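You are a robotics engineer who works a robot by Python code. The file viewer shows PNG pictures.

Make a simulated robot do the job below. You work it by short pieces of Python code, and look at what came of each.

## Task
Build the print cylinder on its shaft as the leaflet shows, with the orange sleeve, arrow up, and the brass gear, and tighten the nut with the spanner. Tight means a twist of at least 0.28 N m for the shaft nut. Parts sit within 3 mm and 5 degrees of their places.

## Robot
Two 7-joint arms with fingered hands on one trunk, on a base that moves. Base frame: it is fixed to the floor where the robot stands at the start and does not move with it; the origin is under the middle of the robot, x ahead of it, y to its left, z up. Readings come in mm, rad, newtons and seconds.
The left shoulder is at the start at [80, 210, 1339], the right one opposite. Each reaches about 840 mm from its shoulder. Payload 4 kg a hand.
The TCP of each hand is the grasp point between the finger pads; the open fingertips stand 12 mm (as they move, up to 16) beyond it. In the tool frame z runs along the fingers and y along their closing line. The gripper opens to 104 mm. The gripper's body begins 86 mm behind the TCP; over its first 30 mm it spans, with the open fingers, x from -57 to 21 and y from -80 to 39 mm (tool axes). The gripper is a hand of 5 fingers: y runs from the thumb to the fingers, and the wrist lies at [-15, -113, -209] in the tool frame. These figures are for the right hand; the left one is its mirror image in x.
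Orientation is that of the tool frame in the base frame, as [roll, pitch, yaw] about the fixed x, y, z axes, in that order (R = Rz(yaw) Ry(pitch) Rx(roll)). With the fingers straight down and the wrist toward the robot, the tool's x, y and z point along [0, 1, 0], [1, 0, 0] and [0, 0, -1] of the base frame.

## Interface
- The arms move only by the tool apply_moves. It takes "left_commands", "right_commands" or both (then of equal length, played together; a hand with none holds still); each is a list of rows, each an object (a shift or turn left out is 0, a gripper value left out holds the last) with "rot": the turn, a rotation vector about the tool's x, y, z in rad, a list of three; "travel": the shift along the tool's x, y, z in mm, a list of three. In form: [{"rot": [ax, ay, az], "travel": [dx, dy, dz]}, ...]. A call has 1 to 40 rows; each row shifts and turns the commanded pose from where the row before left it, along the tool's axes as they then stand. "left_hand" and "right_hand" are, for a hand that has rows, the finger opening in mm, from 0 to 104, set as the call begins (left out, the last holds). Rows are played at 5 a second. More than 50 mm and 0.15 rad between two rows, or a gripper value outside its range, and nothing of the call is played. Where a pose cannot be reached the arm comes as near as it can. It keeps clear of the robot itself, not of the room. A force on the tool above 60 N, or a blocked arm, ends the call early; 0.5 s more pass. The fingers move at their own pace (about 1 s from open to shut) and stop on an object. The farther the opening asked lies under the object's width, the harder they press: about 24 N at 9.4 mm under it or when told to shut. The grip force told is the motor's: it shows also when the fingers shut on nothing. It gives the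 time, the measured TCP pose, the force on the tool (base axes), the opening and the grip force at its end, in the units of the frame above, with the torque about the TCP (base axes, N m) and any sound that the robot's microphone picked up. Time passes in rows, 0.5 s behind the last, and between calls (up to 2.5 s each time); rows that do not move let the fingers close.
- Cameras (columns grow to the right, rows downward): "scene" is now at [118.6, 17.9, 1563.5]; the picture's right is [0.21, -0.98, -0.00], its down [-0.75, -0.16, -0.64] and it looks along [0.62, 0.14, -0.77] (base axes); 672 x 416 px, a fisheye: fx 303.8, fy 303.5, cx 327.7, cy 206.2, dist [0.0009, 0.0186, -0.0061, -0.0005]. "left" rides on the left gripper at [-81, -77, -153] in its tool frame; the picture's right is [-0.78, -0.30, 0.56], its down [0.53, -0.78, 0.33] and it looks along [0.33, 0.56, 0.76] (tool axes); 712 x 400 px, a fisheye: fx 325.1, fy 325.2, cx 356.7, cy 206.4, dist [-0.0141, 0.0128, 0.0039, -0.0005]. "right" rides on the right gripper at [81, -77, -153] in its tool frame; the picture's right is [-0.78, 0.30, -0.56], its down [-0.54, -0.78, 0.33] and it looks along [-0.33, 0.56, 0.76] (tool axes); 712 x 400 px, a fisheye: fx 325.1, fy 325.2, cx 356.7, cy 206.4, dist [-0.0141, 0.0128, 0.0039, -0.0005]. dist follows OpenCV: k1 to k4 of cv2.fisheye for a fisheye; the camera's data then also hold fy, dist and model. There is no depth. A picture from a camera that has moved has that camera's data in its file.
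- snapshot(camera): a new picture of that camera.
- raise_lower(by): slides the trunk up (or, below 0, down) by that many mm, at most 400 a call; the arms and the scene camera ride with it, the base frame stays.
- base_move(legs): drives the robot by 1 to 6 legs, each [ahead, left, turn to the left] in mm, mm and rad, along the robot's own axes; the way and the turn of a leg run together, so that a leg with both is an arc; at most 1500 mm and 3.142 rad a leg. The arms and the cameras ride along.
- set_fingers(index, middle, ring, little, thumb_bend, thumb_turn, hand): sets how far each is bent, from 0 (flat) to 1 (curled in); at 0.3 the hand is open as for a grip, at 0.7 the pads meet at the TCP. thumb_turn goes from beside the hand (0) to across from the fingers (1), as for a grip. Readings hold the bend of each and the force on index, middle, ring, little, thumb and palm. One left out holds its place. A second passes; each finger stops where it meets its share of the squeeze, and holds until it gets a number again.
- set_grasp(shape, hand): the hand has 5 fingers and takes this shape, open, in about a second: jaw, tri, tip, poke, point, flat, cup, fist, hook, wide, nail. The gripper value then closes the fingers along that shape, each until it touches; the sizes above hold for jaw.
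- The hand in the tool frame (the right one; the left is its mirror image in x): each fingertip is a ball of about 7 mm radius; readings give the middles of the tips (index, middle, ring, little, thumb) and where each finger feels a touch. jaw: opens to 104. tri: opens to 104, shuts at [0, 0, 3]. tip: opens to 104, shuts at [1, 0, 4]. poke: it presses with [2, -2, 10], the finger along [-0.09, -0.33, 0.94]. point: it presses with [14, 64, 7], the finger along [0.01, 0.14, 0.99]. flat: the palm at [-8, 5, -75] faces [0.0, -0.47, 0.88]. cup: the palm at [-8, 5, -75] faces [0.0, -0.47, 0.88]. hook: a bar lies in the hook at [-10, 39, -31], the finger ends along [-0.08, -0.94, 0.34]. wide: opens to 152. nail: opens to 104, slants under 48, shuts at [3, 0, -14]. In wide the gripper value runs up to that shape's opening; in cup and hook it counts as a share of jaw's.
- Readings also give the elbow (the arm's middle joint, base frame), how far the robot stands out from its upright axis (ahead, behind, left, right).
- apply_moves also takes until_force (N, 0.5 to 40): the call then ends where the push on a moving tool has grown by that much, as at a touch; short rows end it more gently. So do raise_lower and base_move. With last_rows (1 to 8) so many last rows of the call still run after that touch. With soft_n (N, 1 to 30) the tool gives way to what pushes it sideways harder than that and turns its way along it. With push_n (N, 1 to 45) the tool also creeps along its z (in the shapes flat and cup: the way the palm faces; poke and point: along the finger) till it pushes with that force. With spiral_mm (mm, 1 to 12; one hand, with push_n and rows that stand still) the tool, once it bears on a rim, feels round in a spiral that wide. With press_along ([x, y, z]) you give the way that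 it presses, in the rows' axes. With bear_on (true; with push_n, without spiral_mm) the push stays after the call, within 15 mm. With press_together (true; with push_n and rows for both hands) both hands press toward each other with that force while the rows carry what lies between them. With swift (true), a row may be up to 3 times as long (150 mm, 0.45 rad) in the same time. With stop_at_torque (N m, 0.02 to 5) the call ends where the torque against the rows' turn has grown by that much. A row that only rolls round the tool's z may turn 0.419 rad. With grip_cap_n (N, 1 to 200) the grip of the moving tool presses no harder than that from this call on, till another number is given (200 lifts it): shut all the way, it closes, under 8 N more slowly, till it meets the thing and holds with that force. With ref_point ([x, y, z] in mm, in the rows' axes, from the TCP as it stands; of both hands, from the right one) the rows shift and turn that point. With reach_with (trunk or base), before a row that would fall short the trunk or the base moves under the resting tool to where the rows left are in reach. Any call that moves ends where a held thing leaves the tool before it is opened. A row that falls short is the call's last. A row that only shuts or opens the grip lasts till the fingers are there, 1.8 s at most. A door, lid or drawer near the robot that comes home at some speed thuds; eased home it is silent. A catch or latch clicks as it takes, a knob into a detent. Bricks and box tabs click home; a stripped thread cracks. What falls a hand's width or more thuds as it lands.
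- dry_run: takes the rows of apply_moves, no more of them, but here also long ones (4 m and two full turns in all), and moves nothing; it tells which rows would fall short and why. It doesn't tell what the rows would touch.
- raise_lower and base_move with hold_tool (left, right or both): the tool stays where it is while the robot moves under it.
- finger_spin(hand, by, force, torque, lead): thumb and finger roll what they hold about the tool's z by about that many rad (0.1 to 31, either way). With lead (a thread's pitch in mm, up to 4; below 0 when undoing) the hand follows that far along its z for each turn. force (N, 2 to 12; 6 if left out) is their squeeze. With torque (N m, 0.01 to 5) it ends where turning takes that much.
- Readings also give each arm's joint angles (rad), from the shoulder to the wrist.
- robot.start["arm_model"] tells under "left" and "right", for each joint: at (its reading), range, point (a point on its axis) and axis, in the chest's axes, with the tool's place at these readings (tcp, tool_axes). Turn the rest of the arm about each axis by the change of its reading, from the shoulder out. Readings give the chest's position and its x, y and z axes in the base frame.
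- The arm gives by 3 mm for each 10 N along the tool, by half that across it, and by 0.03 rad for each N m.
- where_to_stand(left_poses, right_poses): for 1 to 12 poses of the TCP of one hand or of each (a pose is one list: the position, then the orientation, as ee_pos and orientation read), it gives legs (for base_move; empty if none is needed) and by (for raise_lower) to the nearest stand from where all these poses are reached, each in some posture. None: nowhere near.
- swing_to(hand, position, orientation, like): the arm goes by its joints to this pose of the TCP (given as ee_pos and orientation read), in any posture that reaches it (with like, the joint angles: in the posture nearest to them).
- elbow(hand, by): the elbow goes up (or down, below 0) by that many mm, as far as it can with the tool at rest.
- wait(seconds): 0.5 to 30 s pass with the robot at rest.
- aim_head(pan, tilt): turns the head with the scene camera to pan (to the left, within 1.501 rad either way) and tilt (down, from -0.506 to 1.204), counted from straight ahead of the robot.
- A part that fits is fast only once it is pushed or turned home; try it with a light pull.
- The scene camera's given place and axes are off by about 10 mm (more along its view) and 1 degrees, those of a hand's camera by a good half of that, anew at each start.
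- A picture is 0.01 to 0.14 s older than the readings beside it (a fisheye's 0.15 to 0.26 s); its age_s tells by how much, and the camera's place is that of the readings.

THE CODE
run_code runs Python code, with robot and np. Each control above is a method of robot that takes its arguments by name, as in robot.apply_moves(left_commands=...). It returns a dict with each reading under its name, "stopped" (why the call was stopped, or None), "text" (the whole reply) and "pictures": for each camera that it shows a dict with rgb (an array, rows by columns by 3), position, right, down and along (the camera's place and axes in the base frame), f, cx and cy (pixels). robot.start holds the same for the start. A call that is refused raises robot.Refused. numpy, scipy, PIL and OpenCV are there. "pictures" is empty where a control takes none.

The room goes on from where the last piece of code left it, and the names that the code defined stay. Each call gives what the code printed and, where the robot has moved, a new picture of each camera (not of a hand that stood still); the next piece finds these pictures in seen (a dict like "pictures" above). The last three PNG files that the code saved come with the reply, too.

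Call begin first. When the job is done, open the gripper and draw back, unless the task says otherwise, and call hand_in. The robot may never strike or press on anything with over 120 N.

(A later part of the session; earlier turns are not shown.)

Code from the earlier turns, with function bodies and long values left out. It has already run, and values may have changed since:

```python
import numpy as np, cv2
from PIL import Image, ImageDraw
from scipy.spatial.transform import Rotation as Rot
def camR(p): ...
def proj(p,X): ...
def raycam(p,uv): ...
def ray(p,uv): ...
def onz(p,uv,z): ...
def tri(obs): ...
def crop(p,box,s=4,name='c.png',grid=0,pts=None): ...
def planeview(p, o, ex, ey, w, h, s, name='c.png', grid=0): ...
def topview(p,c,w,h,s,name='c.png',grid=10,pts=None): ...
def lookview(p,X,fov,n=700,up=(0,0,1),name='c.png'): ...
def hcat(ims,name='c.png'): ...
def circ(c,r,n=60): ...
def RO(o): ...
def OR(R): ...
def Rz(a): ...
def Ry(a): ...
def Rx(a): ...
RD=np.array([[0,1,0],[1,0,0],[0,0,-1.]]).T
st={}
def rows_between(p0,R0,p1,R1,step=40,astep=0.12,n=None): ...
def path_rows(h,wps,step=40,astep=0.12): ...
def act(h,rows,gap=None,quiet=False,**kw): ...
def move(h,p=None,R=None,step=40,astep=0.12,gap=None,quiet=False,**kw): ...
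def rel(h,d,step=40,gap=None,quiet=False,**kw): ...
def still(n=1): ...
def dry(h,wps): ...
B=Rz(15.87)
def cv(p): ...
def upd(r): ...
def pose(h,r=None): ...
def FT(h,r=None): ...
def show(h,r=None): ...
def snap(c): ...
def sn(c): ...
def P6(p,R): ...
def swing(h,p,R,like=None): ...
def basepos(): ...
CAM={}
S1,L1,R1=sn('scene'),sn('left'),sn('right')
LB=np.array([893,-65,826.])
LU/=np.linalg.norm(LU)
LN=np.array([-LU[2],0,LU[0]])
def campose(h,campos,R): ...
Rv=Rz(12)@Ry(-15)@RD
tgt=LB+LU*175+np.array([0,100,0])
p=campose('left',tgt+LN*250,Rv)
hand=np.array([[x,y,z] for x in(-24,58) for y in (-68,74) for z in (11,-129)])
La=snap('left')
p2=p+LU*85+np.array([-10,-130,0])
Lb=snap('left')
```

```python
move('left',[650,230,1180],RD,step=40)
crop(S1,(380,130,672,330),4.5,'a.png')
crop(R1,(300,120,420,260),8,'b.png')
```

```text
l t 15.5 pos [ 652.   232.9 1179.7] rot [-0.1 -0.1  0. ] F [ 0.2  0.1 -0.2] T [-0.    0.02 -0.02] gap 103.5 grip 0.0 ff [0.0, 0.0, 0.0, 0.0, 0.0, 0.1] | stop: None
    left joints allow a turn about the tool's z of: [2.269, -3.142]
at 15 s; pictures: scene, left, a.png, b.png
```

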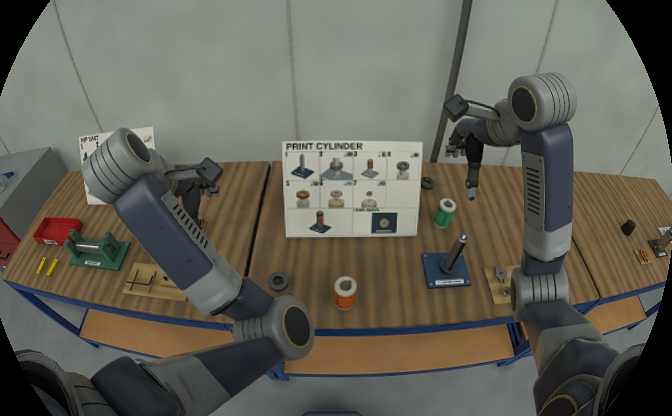

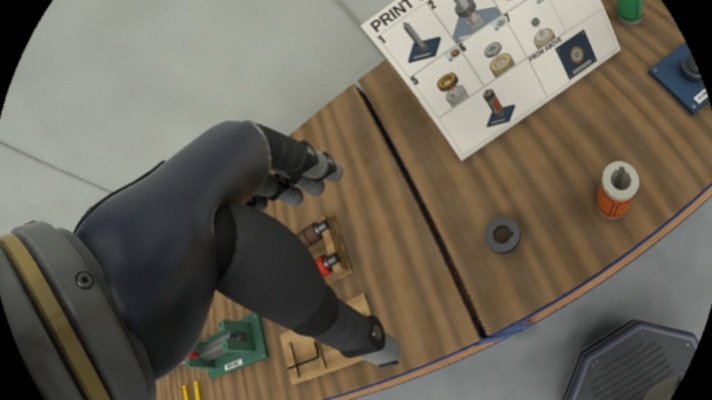

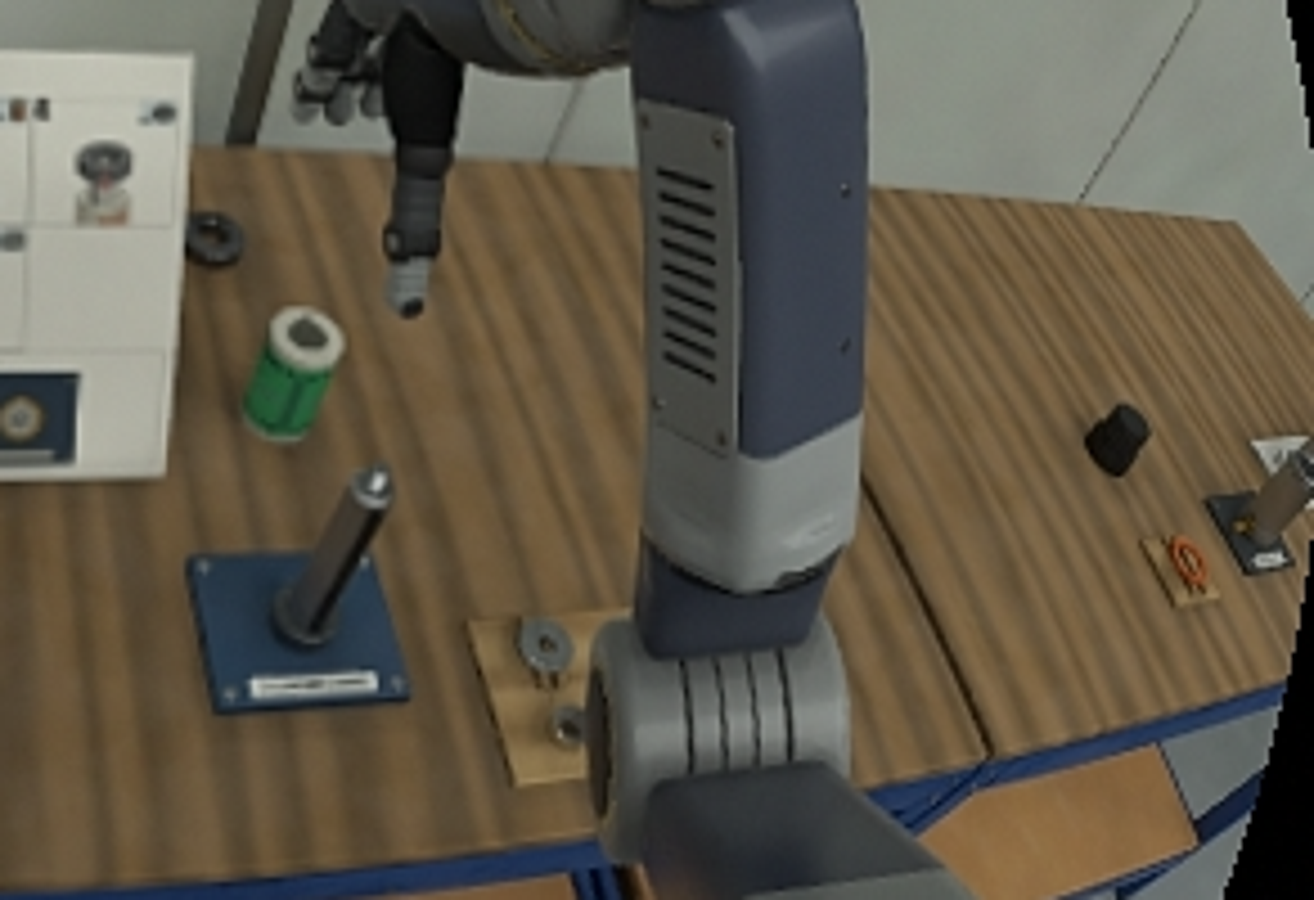

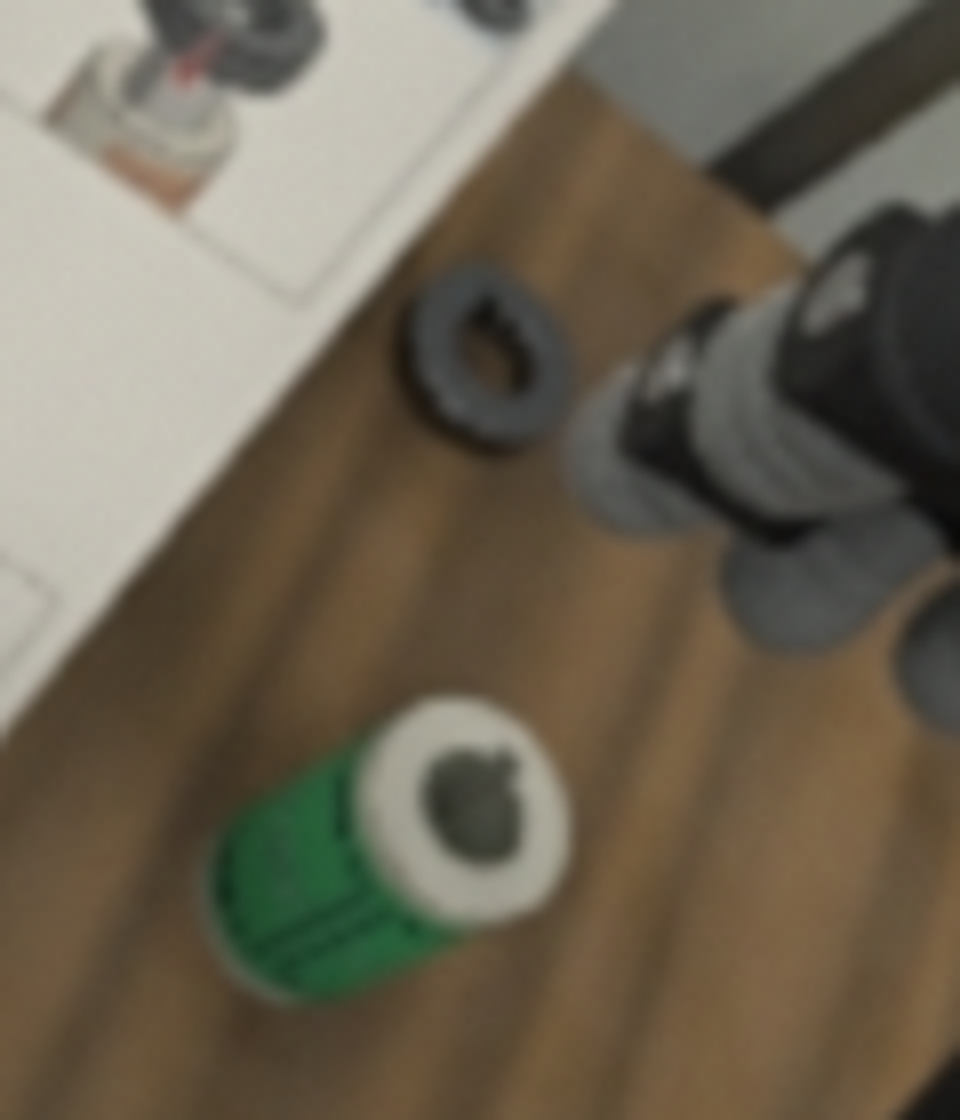

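```python
r=upd(robot.base_move(legs=[[0,-340,0],[50,0,0]])); print(basepos(), r['stopped'], r['stands out']); show('right')
r=upd(robot.aim_head(pan=0.0,tilt=1.2)); Sd=snap('scene'); crop(Sd,(0,0,672,416),2,'a.png',grid=50)
r=upd(robot.aim_head(pan=0.0,tilt=0.85))
```

```text
(np.float64(222.40010220493267), np.float64(-344.0293658094255), np.float64(0.34470560220229807)) None [612.0, 270.0, 296.0, 397.0]
r t 19.0 pos [ 764.9 -569.2 1232.4] rot [0.1 0.3 0.6] F [ 0.2 -0.3  0. ] T [-0.01  0.02  0.  ] gap 103.9 grip 0.0 ff [0.1, 0.0, 0.1, 0.0, 0.0, 0.1] | stop: None
at 22 s; pictures: scene, right, left, a.png
```

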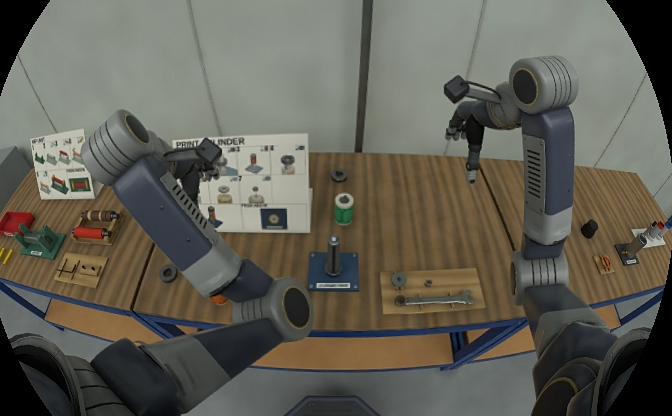

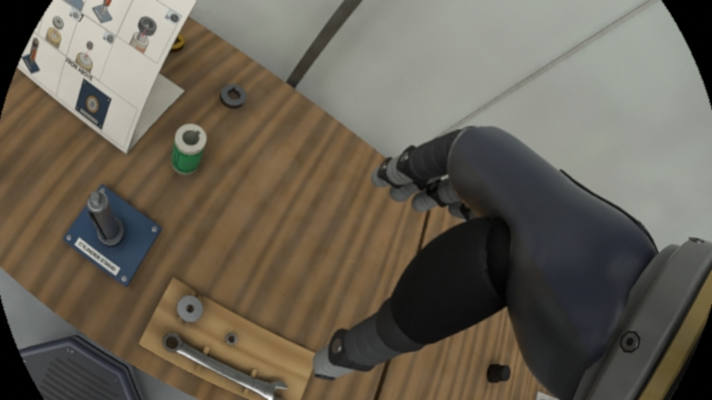

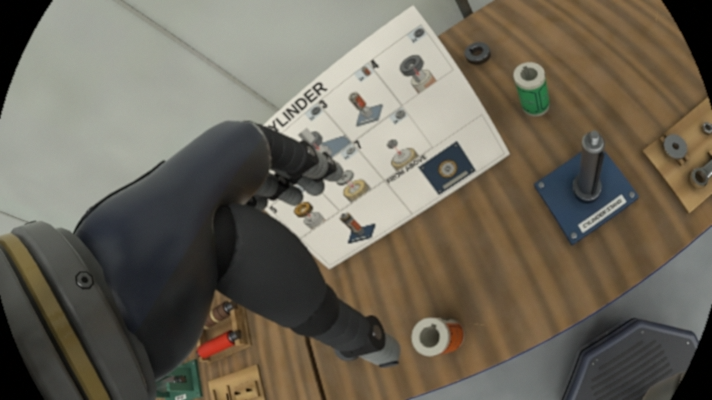

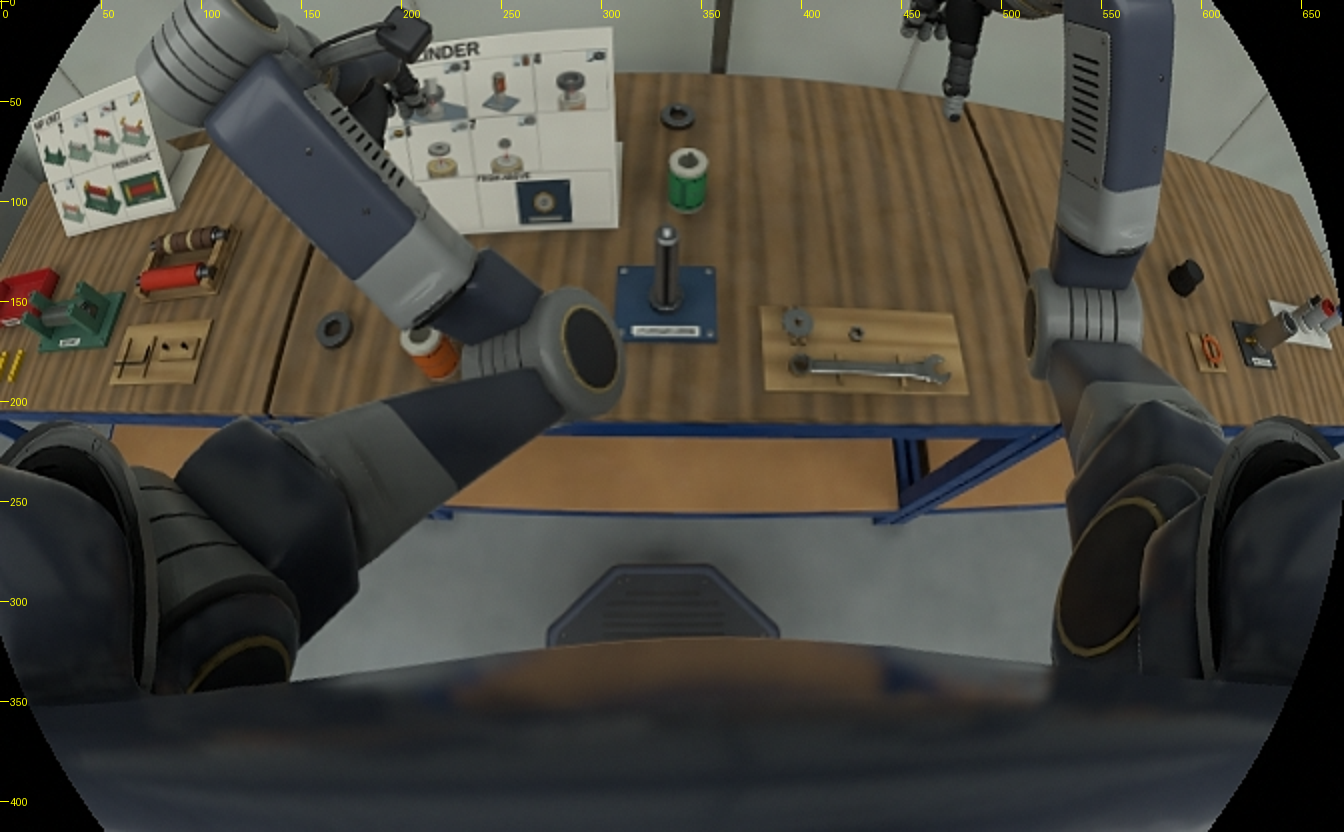

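```python
R2,L2=sn('right'),sn('left')
print('gear',onz(R2,(176,42),835),'foot corner',onz(R2,(184,90),826),'ring2',tri([(R2,(232,95)),(L2,(478,52)),(R1,(361,164))]))
print('base front',onz(Sd,(330,283),300),onz(Sd,(330,283),200),'shelf',onz(Sd,(330,258),200),'edge',onz(Sd,(330,210),825), 'back edge',onz(Sd,(330,37),825))
Rv=Rz(25)@Ry(-25)@RD
dry('right',[([1030,-560,1130],Rv)])
```

```text
gear [1174.344 -166.138  835.   ] foot corner [1084.431 -270.678  826.   ] ring2 (array([1142.353, -360.768,  836.754]), [array([ 0.7, -1.4]), array([-0.4,  1.3]), array([0.6, 1.2])])
base front [ 465.673 -351.559  300.   ] [ 477.202 -352.161  200.   ] shelf [ 590.252 -351.356  200.   ] edge [ 587.735 -347.166  825.   ] back edge [1268.76  -343.892  825.   ]
every row is in reach
right fingertips at the last pose, as now bent (base frame): [[1181.0, -216.0, 1153.0], [1193.0, -228.0, 1152.0], [1203.0, -242.0, 1156.0], [1205.0, -260.0, 1172.0], [1104.0, -290.0, 1104.0]]
at 22 s; pictures: scene
```

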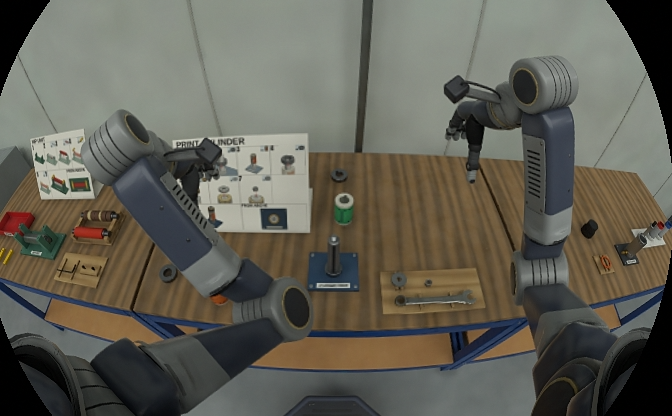

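```python
Rv=Rz(45)@Ry(-10)@RD
dry('right',[([1000,-480,1100],Rv)])
Rv=Rz(35)@Ry(-20)@RD
move('right',[1010,-520,1120],Rv)
R3=snap('right'); crop(R3,(0,0,400,300),3.5,'a.png',grid=20)
```

```text
right hand would fall short: row 2 (row 2: joint 4 at its end (1 is at the shoulder); short by 5.0 mm and 0.017 rad; the last pose is in reach with the trunk moved by -50.0 mm; with reach_with the robot looks for a place from which the rows are in reach)
right fingertips at the last pose, as now bent (base frame): [[1116.0, -134.0, 1108.0], [1132.0, -141.0, 1107.0], [1146.0, -150.0, 1111.0], [1157.0, -162.0, 1129.0], [1065.0, -238.0, 1088.0]]
r t 24.1 pos [1009.2 -518.7 1120.5] rot [  0.1 -20.3  35.1] F [-0.3  0.6  0.1] T [ 0.01 -0.01  0.01] gap 103.9 grip 0.0 ff [0.0, 0.1, 0.1, 0.1, 0.0, 0.1] | stop: None
    right joints allow a turn about the tool's z of: [1.745, -0.175]
at 24 s; pictures: scene, right, a.png
```

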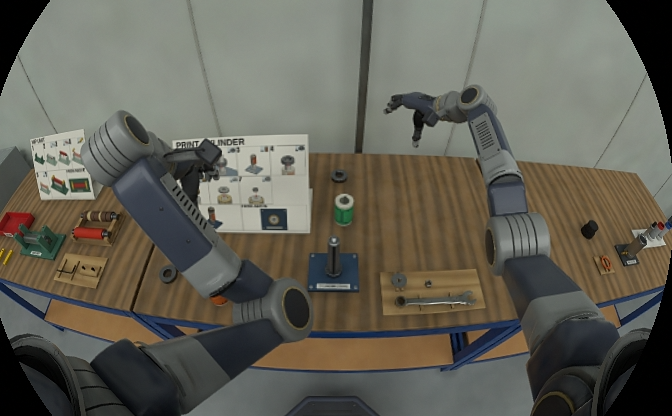

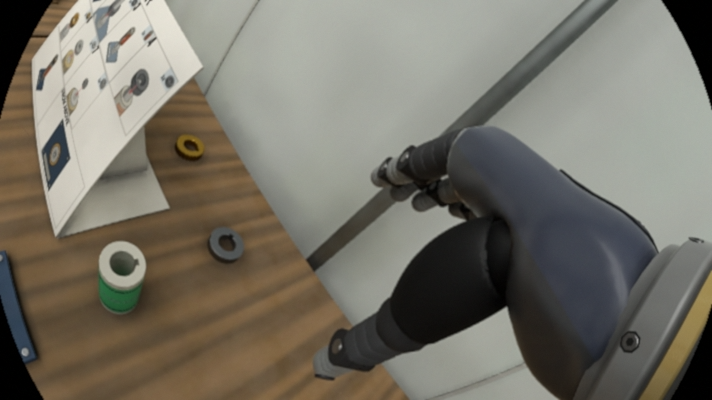

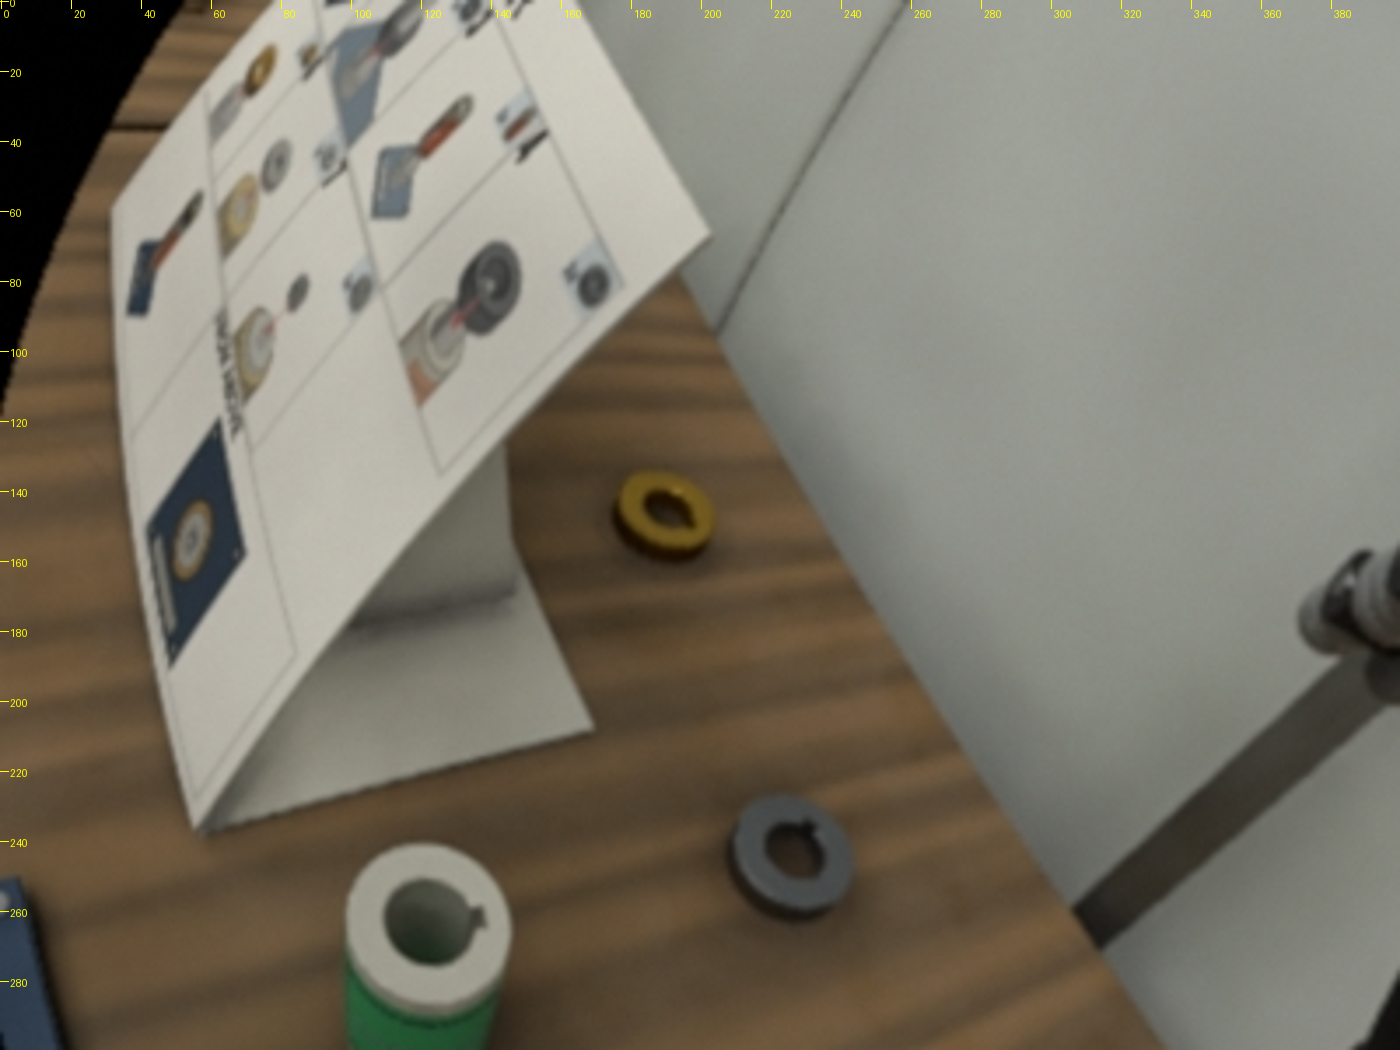

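```python
print('gear',tri([(R3,(190,145.5)),(R2,(175,41))]), onz(R3,(190,145.5),837))
print('ring2',tri([(R3,(226.5,243)),(R2,(232,95)),(L2,(478,52))]))
print('leaflet TR',tri([(R3,(203,66.5)),(L2,(414,6)),(R1,(386,108))]))
print('leaflet BR',tri([(R3,(56,237)),(L2,(509,154)),(R1,(284,230)),(R2,(127,153))]))
print('foot',tri([(R3,(169,208)),(R2,(184,90))]))
print('strut',onz(R3,[(147,171),(100,179)],828))
print('back edge',onz(R3,[(330,297),(194,80)],825))
a=topview(R3,[1100,-260,837],400,400,2.5,'a.png',grid=20)
```

```text
gear (array([1165.504, -167.751,  841.18 ]), [array([ 1.3, -1.2]), array([-0.6,  1.3])]) [1164.826 -166.618  837.   ]
ring2 (array([1140.248, -364.126,  835.265]), [array([ 0.7, -3.3]), array([1.2, 0.5]), array([1.5, 1.4])])
leaflet TR (array([1046.013, -269.487, 1079.033]), [array([ 4.6, -3.7]), array([-0.6,  2.1]), array([-0. ,  3.1])])
leaflet BR (array([ 900.161, -271.851,  820.005]), [array([ 3.4, -4.4]), array([2.4, 3.1]), array([1.4, 0.8]), array([-0.2,  0. ])])
foot (array([1086.281, -270.407,  816.875]), [array([ 1.3, -2.5]), array([-0.2,  2.1])])
strut [[1066.338 -203.408  828.   ]
 [ 982.708 -203.439  828.   ]]
back edge [[1267.594 -524.748  825.   ]
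 [1270.073   55.212  825.   ]]
at 24 s; pictures: a.png
```

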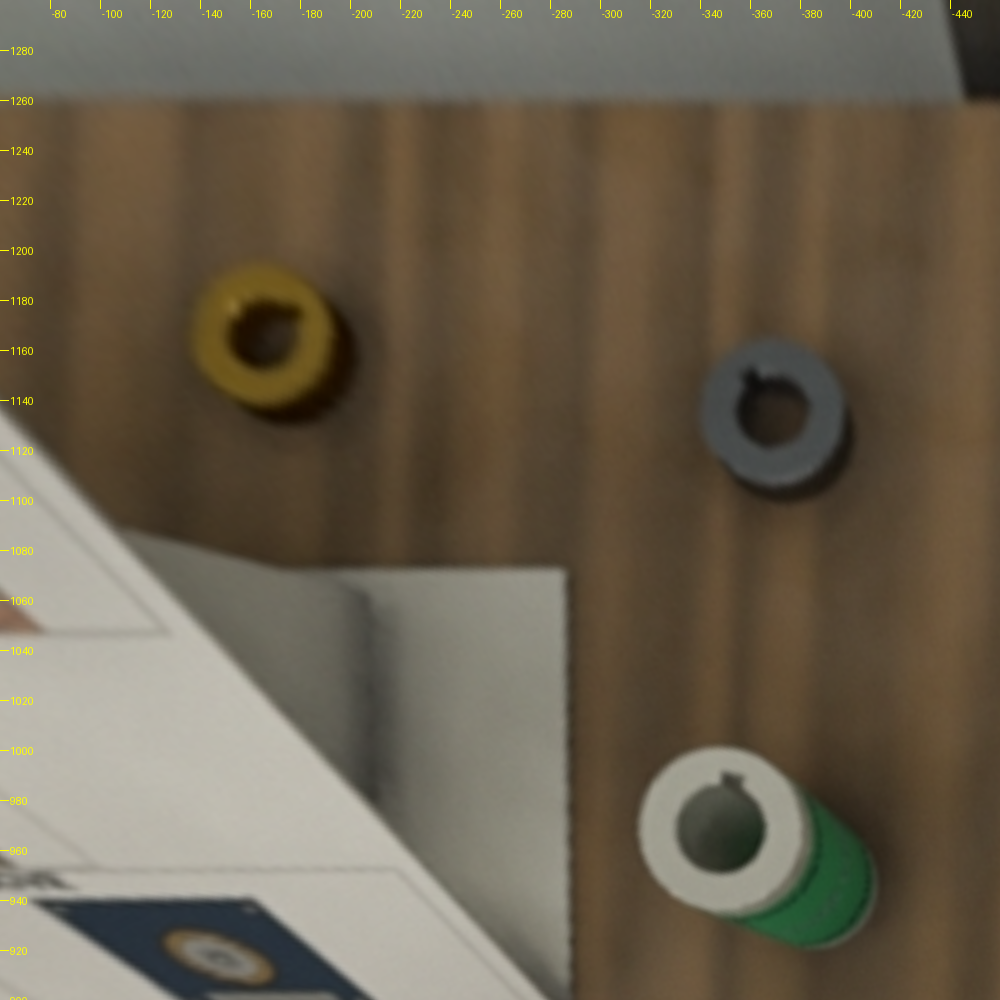

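```python
import time, pickle
def shot(h):
    r=robot.snapshot(camera=h); p=cv(r['pictures'][h])
    if h+'_ee_pos' in r: upd(r)
    p['tcp']=pose(h); p['h']=h
    return p
r=robot.snapshot(camera='right'); print(r.keys(), r['text'])
move('left',[560,20,1200],Rz(10)@RD)
move('right',[760,-480,1080],RD)
cal={'right':[],'left':[]}
cal['right'].append(shot('right'))
```

```text
dict_keys(['stopped', 'text', 'taken', 'pictures']) taken
l t 25.6 pos [ 557.2   18.3 1198.5] rot [-0.5 -0.1 10. ] F [-0.3 -0.   0. ] T [0.03 0.03 0.01] gap 103.5 grip 0.1 ff [0.0, 0.1, 0.0, 0.1, 0.1, 0.0] | stop: None
    left joints allow a turn about the tool's z of: [1.222, -3.665]
r t 27.6 pos [ 760.1 -484.  1081.2] rot [-0.1 -0.  -0. ] F [-0.1 -0.1  0.3] T [-0.    0.03 -0.02] gap 103.9 grip 0.1 ff [0.1, 0.1, 0.0, 0.1, 0.0, 0.0] | stop: None
    right joints allow a turn about the tool's z of: [2.967, -3.491]
at 28 s; pictures: scene, right, left
```

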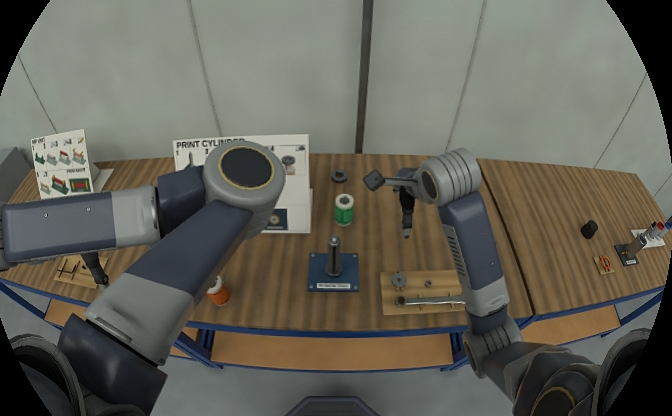

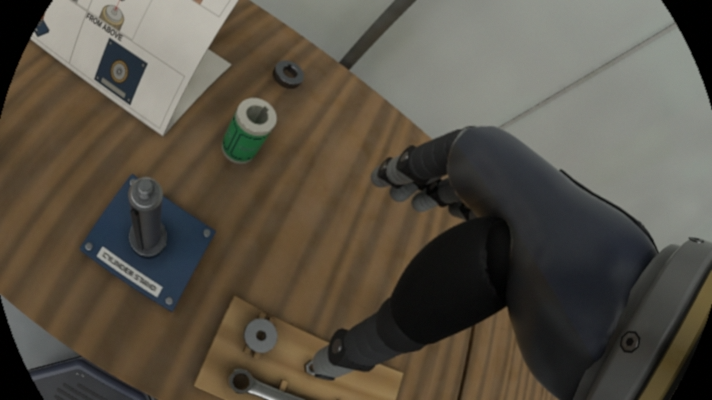

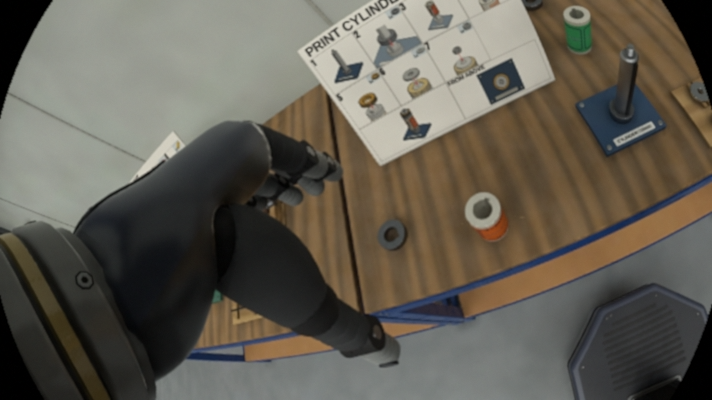

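```python
lib4=r'''
from scipy.optimize import least_squares
AM=robot.start['arm_model']
def chest(r=None):
    r=r or st
    return B.T@np.array(r['chest position'],float), B.T@np.array(r['chest axes'],float).T
def _rod(a,t):
    K=np.array([[0,-a[2],a[1]],[a[2],0,-a[0]],[-a[1],a[0],0]]); return np.eye(3)+np.sin(t)*K+(1-np.cos(t))*K@K
_AM={h:dict(at=np.array(m['at']),pt=np.array(m['point']),ax=np.array(m['axis'])/np.linalg.norm(m['axis'],axis=1)[:,None],tcp=np.array(m['tcp']),T=Rot.from_matrix(np.array(m['tool_axes']).T).as_matrix(),rng=np.array(m['range'])) for h,m in AM.items()}
def fk(h,q,ch=None):
    m=_AM[h]; t,R=(ch or chest()); t=t.copy(); pts=[]
    for i in range(7):
        pts.append(R@m['pt'][i]+t)
        Q=_rod(m['ax'][i],q[i]-m['at'][i]); t=t+R@(m['pt'][i]-Q@m['pt'][i]); R=R@Q
    return R@m['tcp']+t, R@m['T'], np.array(pts)
def ik(h,p,R,q0,ch=None,w=0.5):
    m=_AM[h]; ch=ch or chest(); q0=np.clip(q0,m['rng'][:,0]+.031,m['rng'][:,1]-.031)
    def f(q):
        a,b,_=fk(h,q,ch); return np.r_[a-p,200*Rot.from_matrix(b@R.T).as_rotvec(),w*(q-q0)]
    s=least_squares(f,q0,bounds=(m['rng'][:,0]+.03,m['rng'][:,1]-.03),max_nfev=60)
    return s.x,np.linalg.norm(s.fun[:6])
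def jq(h): return np.array(st[h+'_joint angles'])
'''
open('lib4.py','w').write(lib4); exec(lib4)
for h in('left','right'):
    a,b,pts=fk(h,jq(h)); print(jq(h),a-pose(h)[0],np.degrees(Rot.from_matrix(b@pose(h)[1].T).as_rotvec()),pts[[1,3,5]],B.T@st[h+'_elbow'])
r=upd(robot.elbow(hand='left',by=-350)); show('left'); print(jq('left'),B.T@st['left_elbow'])
```

```text
[-0.271  1.515  1.168  2.288 -1.108 -2.026 -1.6  ] [-2.595  0.186  1.706] [-0.03  -0.192 -0.006] [[ 304.775 -133.041 1337.902]
 [ 588.784 -228.607 1313.509]
 [ 439.617   14.509 1408.606]] [ 587.601 -228.908 1312.8  ]
[ 0.3    0.611 -0.592  1.796  0.134 -1.684  0.377] [-3.187  0.688  0.598] [-0.127 -0.119  0.004] [[ 308.145 -553.046 1338.102]
 [ 456.798 -609.451 1082.875]
 [ 642.98  -497.549 1290.75 ]] [ 455.084 -611.659 1082.7  ]
l t 28.0 pos [ 557.3   17.5 1198.3] rot [-0.2  0.1 10. ] F [-0.7  0.7  0.6] T [-0.06 -0.    0.  ] gap 103.5 grip 0.1 ff [0.0, 0.0, 0.1, 0.1, 0.0, 0.1] | stop: None
    left hand out of reach, approached as far as the arm can: row 1
[-0.271  1.515  1.168  2.29  -1.108 -2.028 -1.602] [ 587.601 -228.908 1312.8  ]
at 28 s; pictures: scene
```

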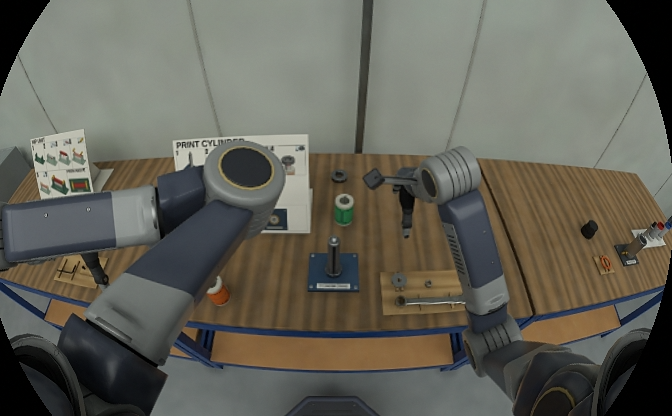

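```python
pL=np.array([720,40,1170.]); RL=Rz(5)@Ry(-20)@RD
q,e=ik('left',pL,RL,np.array([0.3,0.6,0.4,1.9,0,-1.7,0])); print(q,e,fk('left',q)[2][3])
q0=jq('left')
for s in np.linspace(0,1,6): 
    a,b,pts=fk('left',q0+(q-q0)*s); print(a.round(),pts[3].round(),pts[5].round())
swing('left',pL,RL,like=q); print(jq('left'))
```

```text
[ 0.328  0.568  0.351  1.991  0.336 -1.666 -0.445] 0.0011267921736785994 [ 444.394  -91.56  1075.042]
[ 554.   18. 1200.] [ 589. -229. 1314.] [ 439.   14. 1408.]
[ 582.   86. 1231.] [ 588. -191. 1255.] [ 452.   20. 1420.]
[ 618.  120. 1258.] [ 571. -154. 1200.] [ 473.   25. 1421.]
[ 661.  120. 1259.] [ 539. -123. 1150.] [ 498.   29. 1406.]
[ 700.   92. 1227.] [ 496. -101. 1108.] [ 522.   34. 1375.]
[ 720.   40. 1170.] [ 444.  -92. 1075.] [ 541.   39. 1328.]
l t 29.9 pos [ 720.4   40.9 1170.4] rot [  0. -20.   5.] F [0.3 0.3 0.2] T [-0.01  0.    0.01] gap 103.5 grip 0.0 ff [0.0, 0.1, 0.1, 0.0, 0.0, 0.0] | stop: None
[-0.337  1.213  1.367  2.    -0.309 -1.691 -1.262]
at 30 s; pictures: scene, left
```

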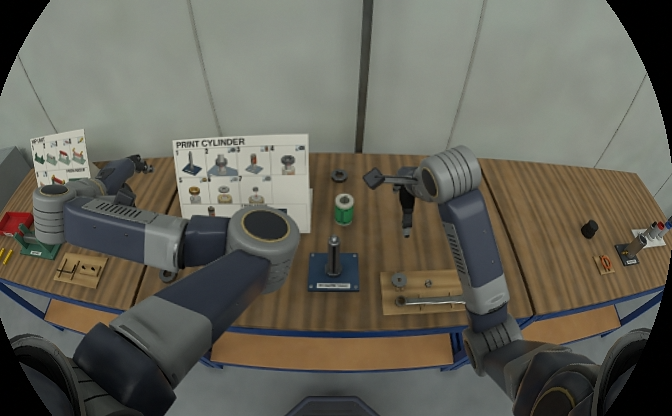

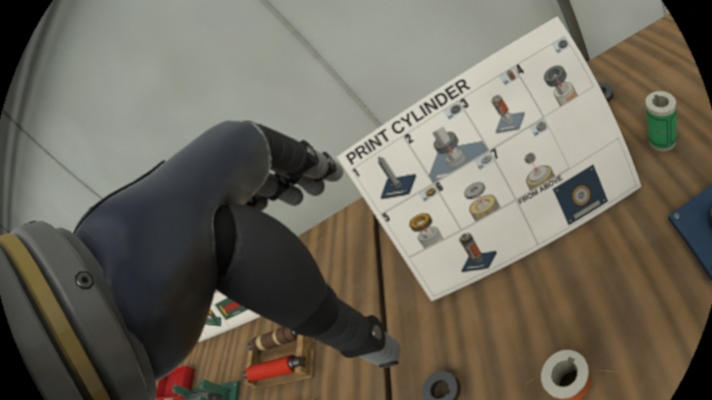

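```python
print(B.T@st['left_elbow'])
r=upd(robot.elbow(hand='left',by=-150)); show('left'); print(jq('left'),B.T@st['left_elbow'])
```

```text
[ 565.105 -242.577 1228.5  ]
l t 31.6 pos [ 720.1   41.4 1169.9] rot [ -0.  -19.9   5.1] F [-0.6 -1.   0.7] T [0.03 0.   0.02] gap 103.5 grip 0.0 ff [0.0, 0.0, 0.1, 0.1, 0.0, 0.0] | stop: None
[ 0.175  0.609  0.55   2.     0.271 -1.703 -0.541] [ 464.816 -115.925 1082.2  ]
at 32 s; pictures: scene
```

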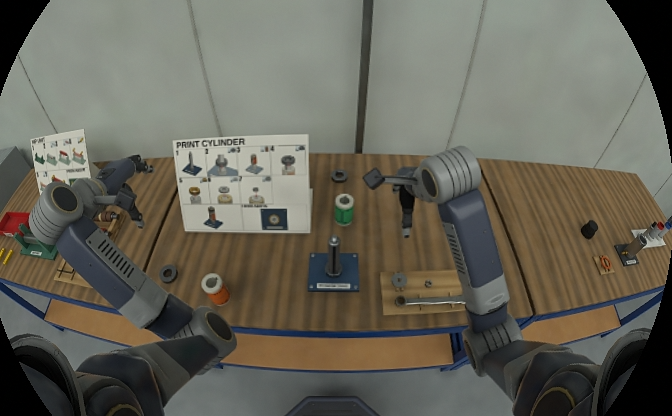

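```python
lib5=r'''
ZT=825.
OBS={'shaft':([765,-340,825],[765,-340,975],16),'green':([960,-370,825],[960,-370,885],34),'orange':([680,-33,825],[680,-33,890],34)}
def segd(X,a,b):
    a=np.array(a,float);b=np.array(b,float); t=np.clip((X-a)@(b-a)/((b-a)@(b-a)),0,1); return np.linalg.norm(X-a-t[:,None]*(b-a),axis=1)
def boxd(X,c,Rb,hs):
    q=np.abs((X-np.array(c,float))@Rb)-np.array(hs,float); return np.linalg.norm(np.maximum(q,0),axis=1)+np.minimum(q.max(1),0)
_LU=np.array([1043-897,0,1082-825.]); _LL=np.linalg.norm(_LU); _LU/=_LL
_RL=np.array([[-_LU[2],0,_LU[0]],[0,1,0],_LU]).T
def envd(X,skip=()):
    d={'table':boxd(X,[927,0,ZT-25],np.eye(3),[342,2000,25]),'wall':1285-X[:,0],
       'leaflet':boxd(X,np.array([897,-65,825.])+_LU*_LL/2,_RL,[3,207,_LL/2]),
       'strut':boxd(X,[1030,-65,900],np.eye(3),[45,140,80])}
    for k,(a,b,r) in OBS.items(): d[k]=segd(X,a,b)-r
    return {k:v for k,v in d.items() if k not in skip}
def handsph(h,gap=104):
    g=gap/2+7; S=[]
    for x in (6,-11,-28,-43):
        z0=3 if x>-40 else -18
        S+=[[x,g,z0,9],[x,(g+62)/2,-25,12],[x,56,-50,13],[x*0.9,35,-80,16]]
    S+=[[0,-g,2,9],[3,-(g+60)/2,-25,12],[5,-56,-55,14],[5,-50,-85,20]]
    S+=[[-15,0,-100,40],[-15,-30,-110,42],[-15,-55,-135,42],[-15,-85,-170,42],[81,-77,-153,30],[50,-80,-165,16]]
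    S=np.array(S,float)
    if h=='left': S[:,0]*=-1
    return S
def clear(h,p,R,q=None,ch=None,gap=104,skip=(),fingers=True):
    S=handsph(h,gap)
    if not fingers: S=S[20:]
    X=np.array(p)+S[:,:3]@R.T; r=S[:,3]; nm=['hand']*len(r); nm[-2]=nm[-1]='cam'
    if q is not None:
        _,_,pts=fk(h,q,ch); t=np.linspace(0,1,9)[:,None]
        X=np.vstack([X,pts[1]+t*(pts[3]-pts[1]),pts[3]+t*(pts[5]-pts[3])]); r=np.r_[r,[65]*9,[65,60,55,55,52,50,50,50,52]]; nm+=['upper']*9+['fore']*9
    best=(1e9,'','')
    for k,v in envd(X,skip).items():
        i=np.argmin(v-r)
        if v[i]-r[i]<best[0]: best=(round(float(v[i]-r[i]),1),k,nm[i])
    return best
def viewpose(h,X,R,uv,D):
    t,Rc=CAM[h]; d=R@Rc@raycam(robot.start['pictures'][h],uv)[0]
    return np.array(X,float)-D*d-R@t
def checkpath(h,wps,gap=104,skip=(),verbose=False):
    p0,R0=pose(h); q=jq(h); worst=(1e9,); emax=0
    for p1,R1 in wps:
        p1=p0 if p1 is None else np.array(p1,float); R1=R0 if R1 is None else R1
        rv=Rot.from_matrix(R0.T@R1).as_rotvec(); n=max(1,int(np.linalg.norm(p1-p0)/30),int(np.linalg.norm(rv)/0.15))
        for i in range(1,n+1):
            p=p0+(p1-p0)*i/n; R=R0@Rot.from_rotvec(rv*i/n).as_matrix()
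            q,e=ik(h,p,R,q); emax=max(emax,e); c=clear(h,p,R,q,gap=gap,skip=skip)
            if c[0]<worst[0]: worst=c
        if verbose: print('  ',p1.round(),q.round(2),round(e,1),c)
        p0,R0=p1,R1
    return worst,round(emax,1)
def go(h,wps,gap=None,step=40,astep=0.12,skip=(),minc=15,quiet=False,**kw):
    g=st[h+'_finger_gap'] if gap is None else max(gap,st[h+'_finger_gap'])
    w,e=checkpath(h,wps,g,skip)
    if w[0]<minc: raise RuntimeError('clearance %s'%(w,))
    rows=path_rows(h,wps,step,astep)
    while rows:
        r=act(h,rows[:40],gap,quiet and len(rows)>=0,**kw); rows=rows[40:]
        if r['stopped'] or 'out of reach' in r['text']:
            if quiet: show(h,r)
            break
    return r
'''
open('lib5.py','w').write(lib5); exec(lib5)
X0=[765,-340,835]
V=[(Rz(0)@RD,(230,230),330),(Rz(35)@RD,(250,250),330),(Rz(70)@RD,(230,200),320),(Rz(70)@Ry(-15)@RD,(200,300),330),(Rz(30)@Rx(20)@RD,(330,90),340),(Rz(0)@Rx(15)@RD,(280,100),330),(Rz(-30)@RD,(170,140),330),(Rz(-50)@Rx(-10)@RD,(130,200),330)]
W=[(viewpose('right',X0,R,uv,D+40),R) for R,uv,D in V]
print(checkpath('right',W,verbose=True))
```

```text
[ 713. -402. 1030.] [ 0.15  0.45 -0.72  1.82 -0.06 -1.62  0.59] 0.0 (51.5, 'shaft', 'hand')
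   [ 747. -391. 1030.] [ 0.28  0.57 -0.69  1.65  0.45 -1.43 -0.07] 0.0 (34.3, 'shaft', 'hand')
   [ 814. -437. 1010.] [ 0.3   0.86 -0.6   1.07  0.98 -1.44 -0.95] 0.0 (56.6, 'shaft', 'hand')
   [ 806. -382. 1050.] [ 0.28  0.77 -0.52  1.21  1.11 -1.35 -0.95] 0.0 (79.5, 'shaft', 'hand')
   [ 621. -521.  900.] [ 0.73 -0.   -0.35  1.68  0.7  -1.49 -0.77] 0.0 (54.0, 'table', 'hand')
   [ 586. -463.  921.] [ 0.73 -0.5  -0.55  2.06  0.15 -1.06 -0.25] 0.0 (77.0, 'table', 'hand')
   [ 602. -445. 1001.] [ 1.18 -0.71 -1.43  2.07 -1.03 -1.28  0.49] 0.0 (146.0, 'shaft', 'hand')
   [ 649. -417. 1056.] [ 1.65 -1.01 -1.84  1.66 -1.59 -1.51  0.75] 0.0 (134.6, 'shaft', 'hand')
((26.2, 'shaft', 'hand'), np.float64(0.0))
at 32 s; pictures: none, as the robot has not moved
```

```python
def shot(h,w=0.5):
    if w: upd(robot.wait(seconds=w))
    p=snap(h); p['tcp']=pose(h); p['h']=h
    return p
cal['right']=[]
W2=[(np.array([p[0],p[1]-15,max(p[2],930)+(15 if p[2]>1000 else 0)]),R) for p,R in W]
prev=None
for i,(p,R) in enumerate(W2):
    wps=[(p,R)]
    if i==4: wps=[([720,-500,1060],R),(p,R)]
    r=go('right',wps); print('   elbow',(B.T@st['right_elbow']).round(),jq('right'))
    if r['stopped']: break
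    cal['right'].append(shot('right'))
ims=[Image.fromarray(p['rgb']) for p in cal['right']]
o=Image.new('RGB',(712*2,400*4))
for i,im in enumerate(ims): o.paste(im,(712*(i%2),400*(i//2)))
o.save('a.png')
```

```text
r t 32.6 pos [ 716.7 -414.4 1044.1] rot [-0.3  0.1 -0. ] F [-0.3 -0.3 -0.1] T [-0.01  0.    0.01] gap 103.9 grip 0.1 ff [0.0, 0.1, 0.0, 0.0, 0.0, 0.0] | stop: None
    right joints allow a turn about the tool's z of: [0.698, -3.84]
   elbow [ 428. -586. 1063.] [ 0.164  0.475 -0.695  1.857 -0.038 -1.672  0.553]
r t 34.7 pos [ 742.6 -404.4 1045.4] rot [ 0.1  0.  35. ] F [ 0.5  0.3 -0.3] T [-0.   -0.01 -0.03] gap 103.9 grip 0.0 ff [0.0, 0.0, 0.0, 0.0, 0.0, 0.0] | stop: None
    right joints allow a turn about the tool's z of: [1.396, -2.967]
   elbow [ 450. -612. 1079.] [ 0.311  0.579 -0.674  1.707  0.471 -1.492 -0.075]
r t 37.5 pos [ 814.4 -452.4 1026.1] rot [-0.3  0.  70.4] F [-0.2  0.3 -0.4] T [ 0.03 -0.01  0.01] gap 103.9 grip 0.1 ff [0.0, 0.0, 0.0, 0.1, 0.0, 0.1] | stop: None
    right joints allow a turn about the tool's z of: [3.316, -1.047]
   elbow [ 513. -636. 1132.] [ 0.34   0.874 -0.597  1.117  0.998 -1.487 -0.949]
r t 39.1 pos [ 804.  -396.1 1066. ] rot [  0.1 -15.1  69.9] F [-0.  -0.1  0.6] T [ 0.03 -0.02 -0.02] gap 103.9 grip 0.1 ff [0.0, 0.0, 0.1, 0.0, 0.0, 0.1] | stop: None
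    right joints allow a turn about the tool's z of: [4.014, -1.745]
   elbow [ 498. -620. 1114.] [ 0.309  0.778 -0.506  1.26   1.117 -1.4   -0.922]
r t 43.1 pos [ 625.  -538.5  928.4] rot [20.2  0.  29.9] F [-0.8 -0.2  1. ] T [-0.02 -0.    0.  ] gap 103.9 grip 0.1 ff [0.0, 0.0, 0.0, 0.0, 0.0, 0.0] | stop: None
    right joints allow a turn about the tool's z of: [1.745, -2.793]
   elbow [ 299. -557. 1039.] [ 0.824  0.056 -0.408  1.733  0.726 -1.59  -0.723]
r t 45.5 pos [ 585.4 -475.8  929.1] rot [14.8  0.  -0.2] F [-0.1 -0.9 -0.7] T [-0.01  0.    0.01] gap 103.9 grip 0.1 ff [0.0, 0.0, 0.1, 0.1, 0.1, 0.0] | stop: None
    right joints allow a turn about the tool's z of: [0.0, -4.189]
   elbow [ 180. -468. 1079.] [ 0.653 -0.466 -0.475  2.1    0.18  -1.1   -0.223]
r t 48.4 pos [ 600.8 -460.1 1015.9] rot [  0.1  -0.1 -29.6] F [-0.2  0.6  0.4] T [-0.03 -0.03  0.03] gap 103.9 grip 0.0 ff [0.1, 0.0, 0.0, 0.0, 0.0, 0.0] | stop: None
    right joints allow a turn about the tool's z of: [1.571, -4.887]
   elbow [ 269. -508. 1046.] [ 1.206 -0.204 -1.723  2.133 -0.742 -1.698  0.731]
r t 50.3 pos [ 647.  -434.7 1072. ] rot [-10.   -0.  -50.2] F [-0.9  1.2 -0.2] T [-0.03 -0.02 -0.01] gap 103.9 grip 0.1 ff [0.0, 0.1, 0.0, 0.0, 0.1, 0.1] | stop: None
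    right joints allow a turn about the tool's z of: [0.698, -1.222]
   elbow [ 323. -327. 1140.] [ 1.721 -0.885 -2.023  1.723 -1.478 -1.67   0.681]
at 51 s; pictures: scene, right, a.png
```

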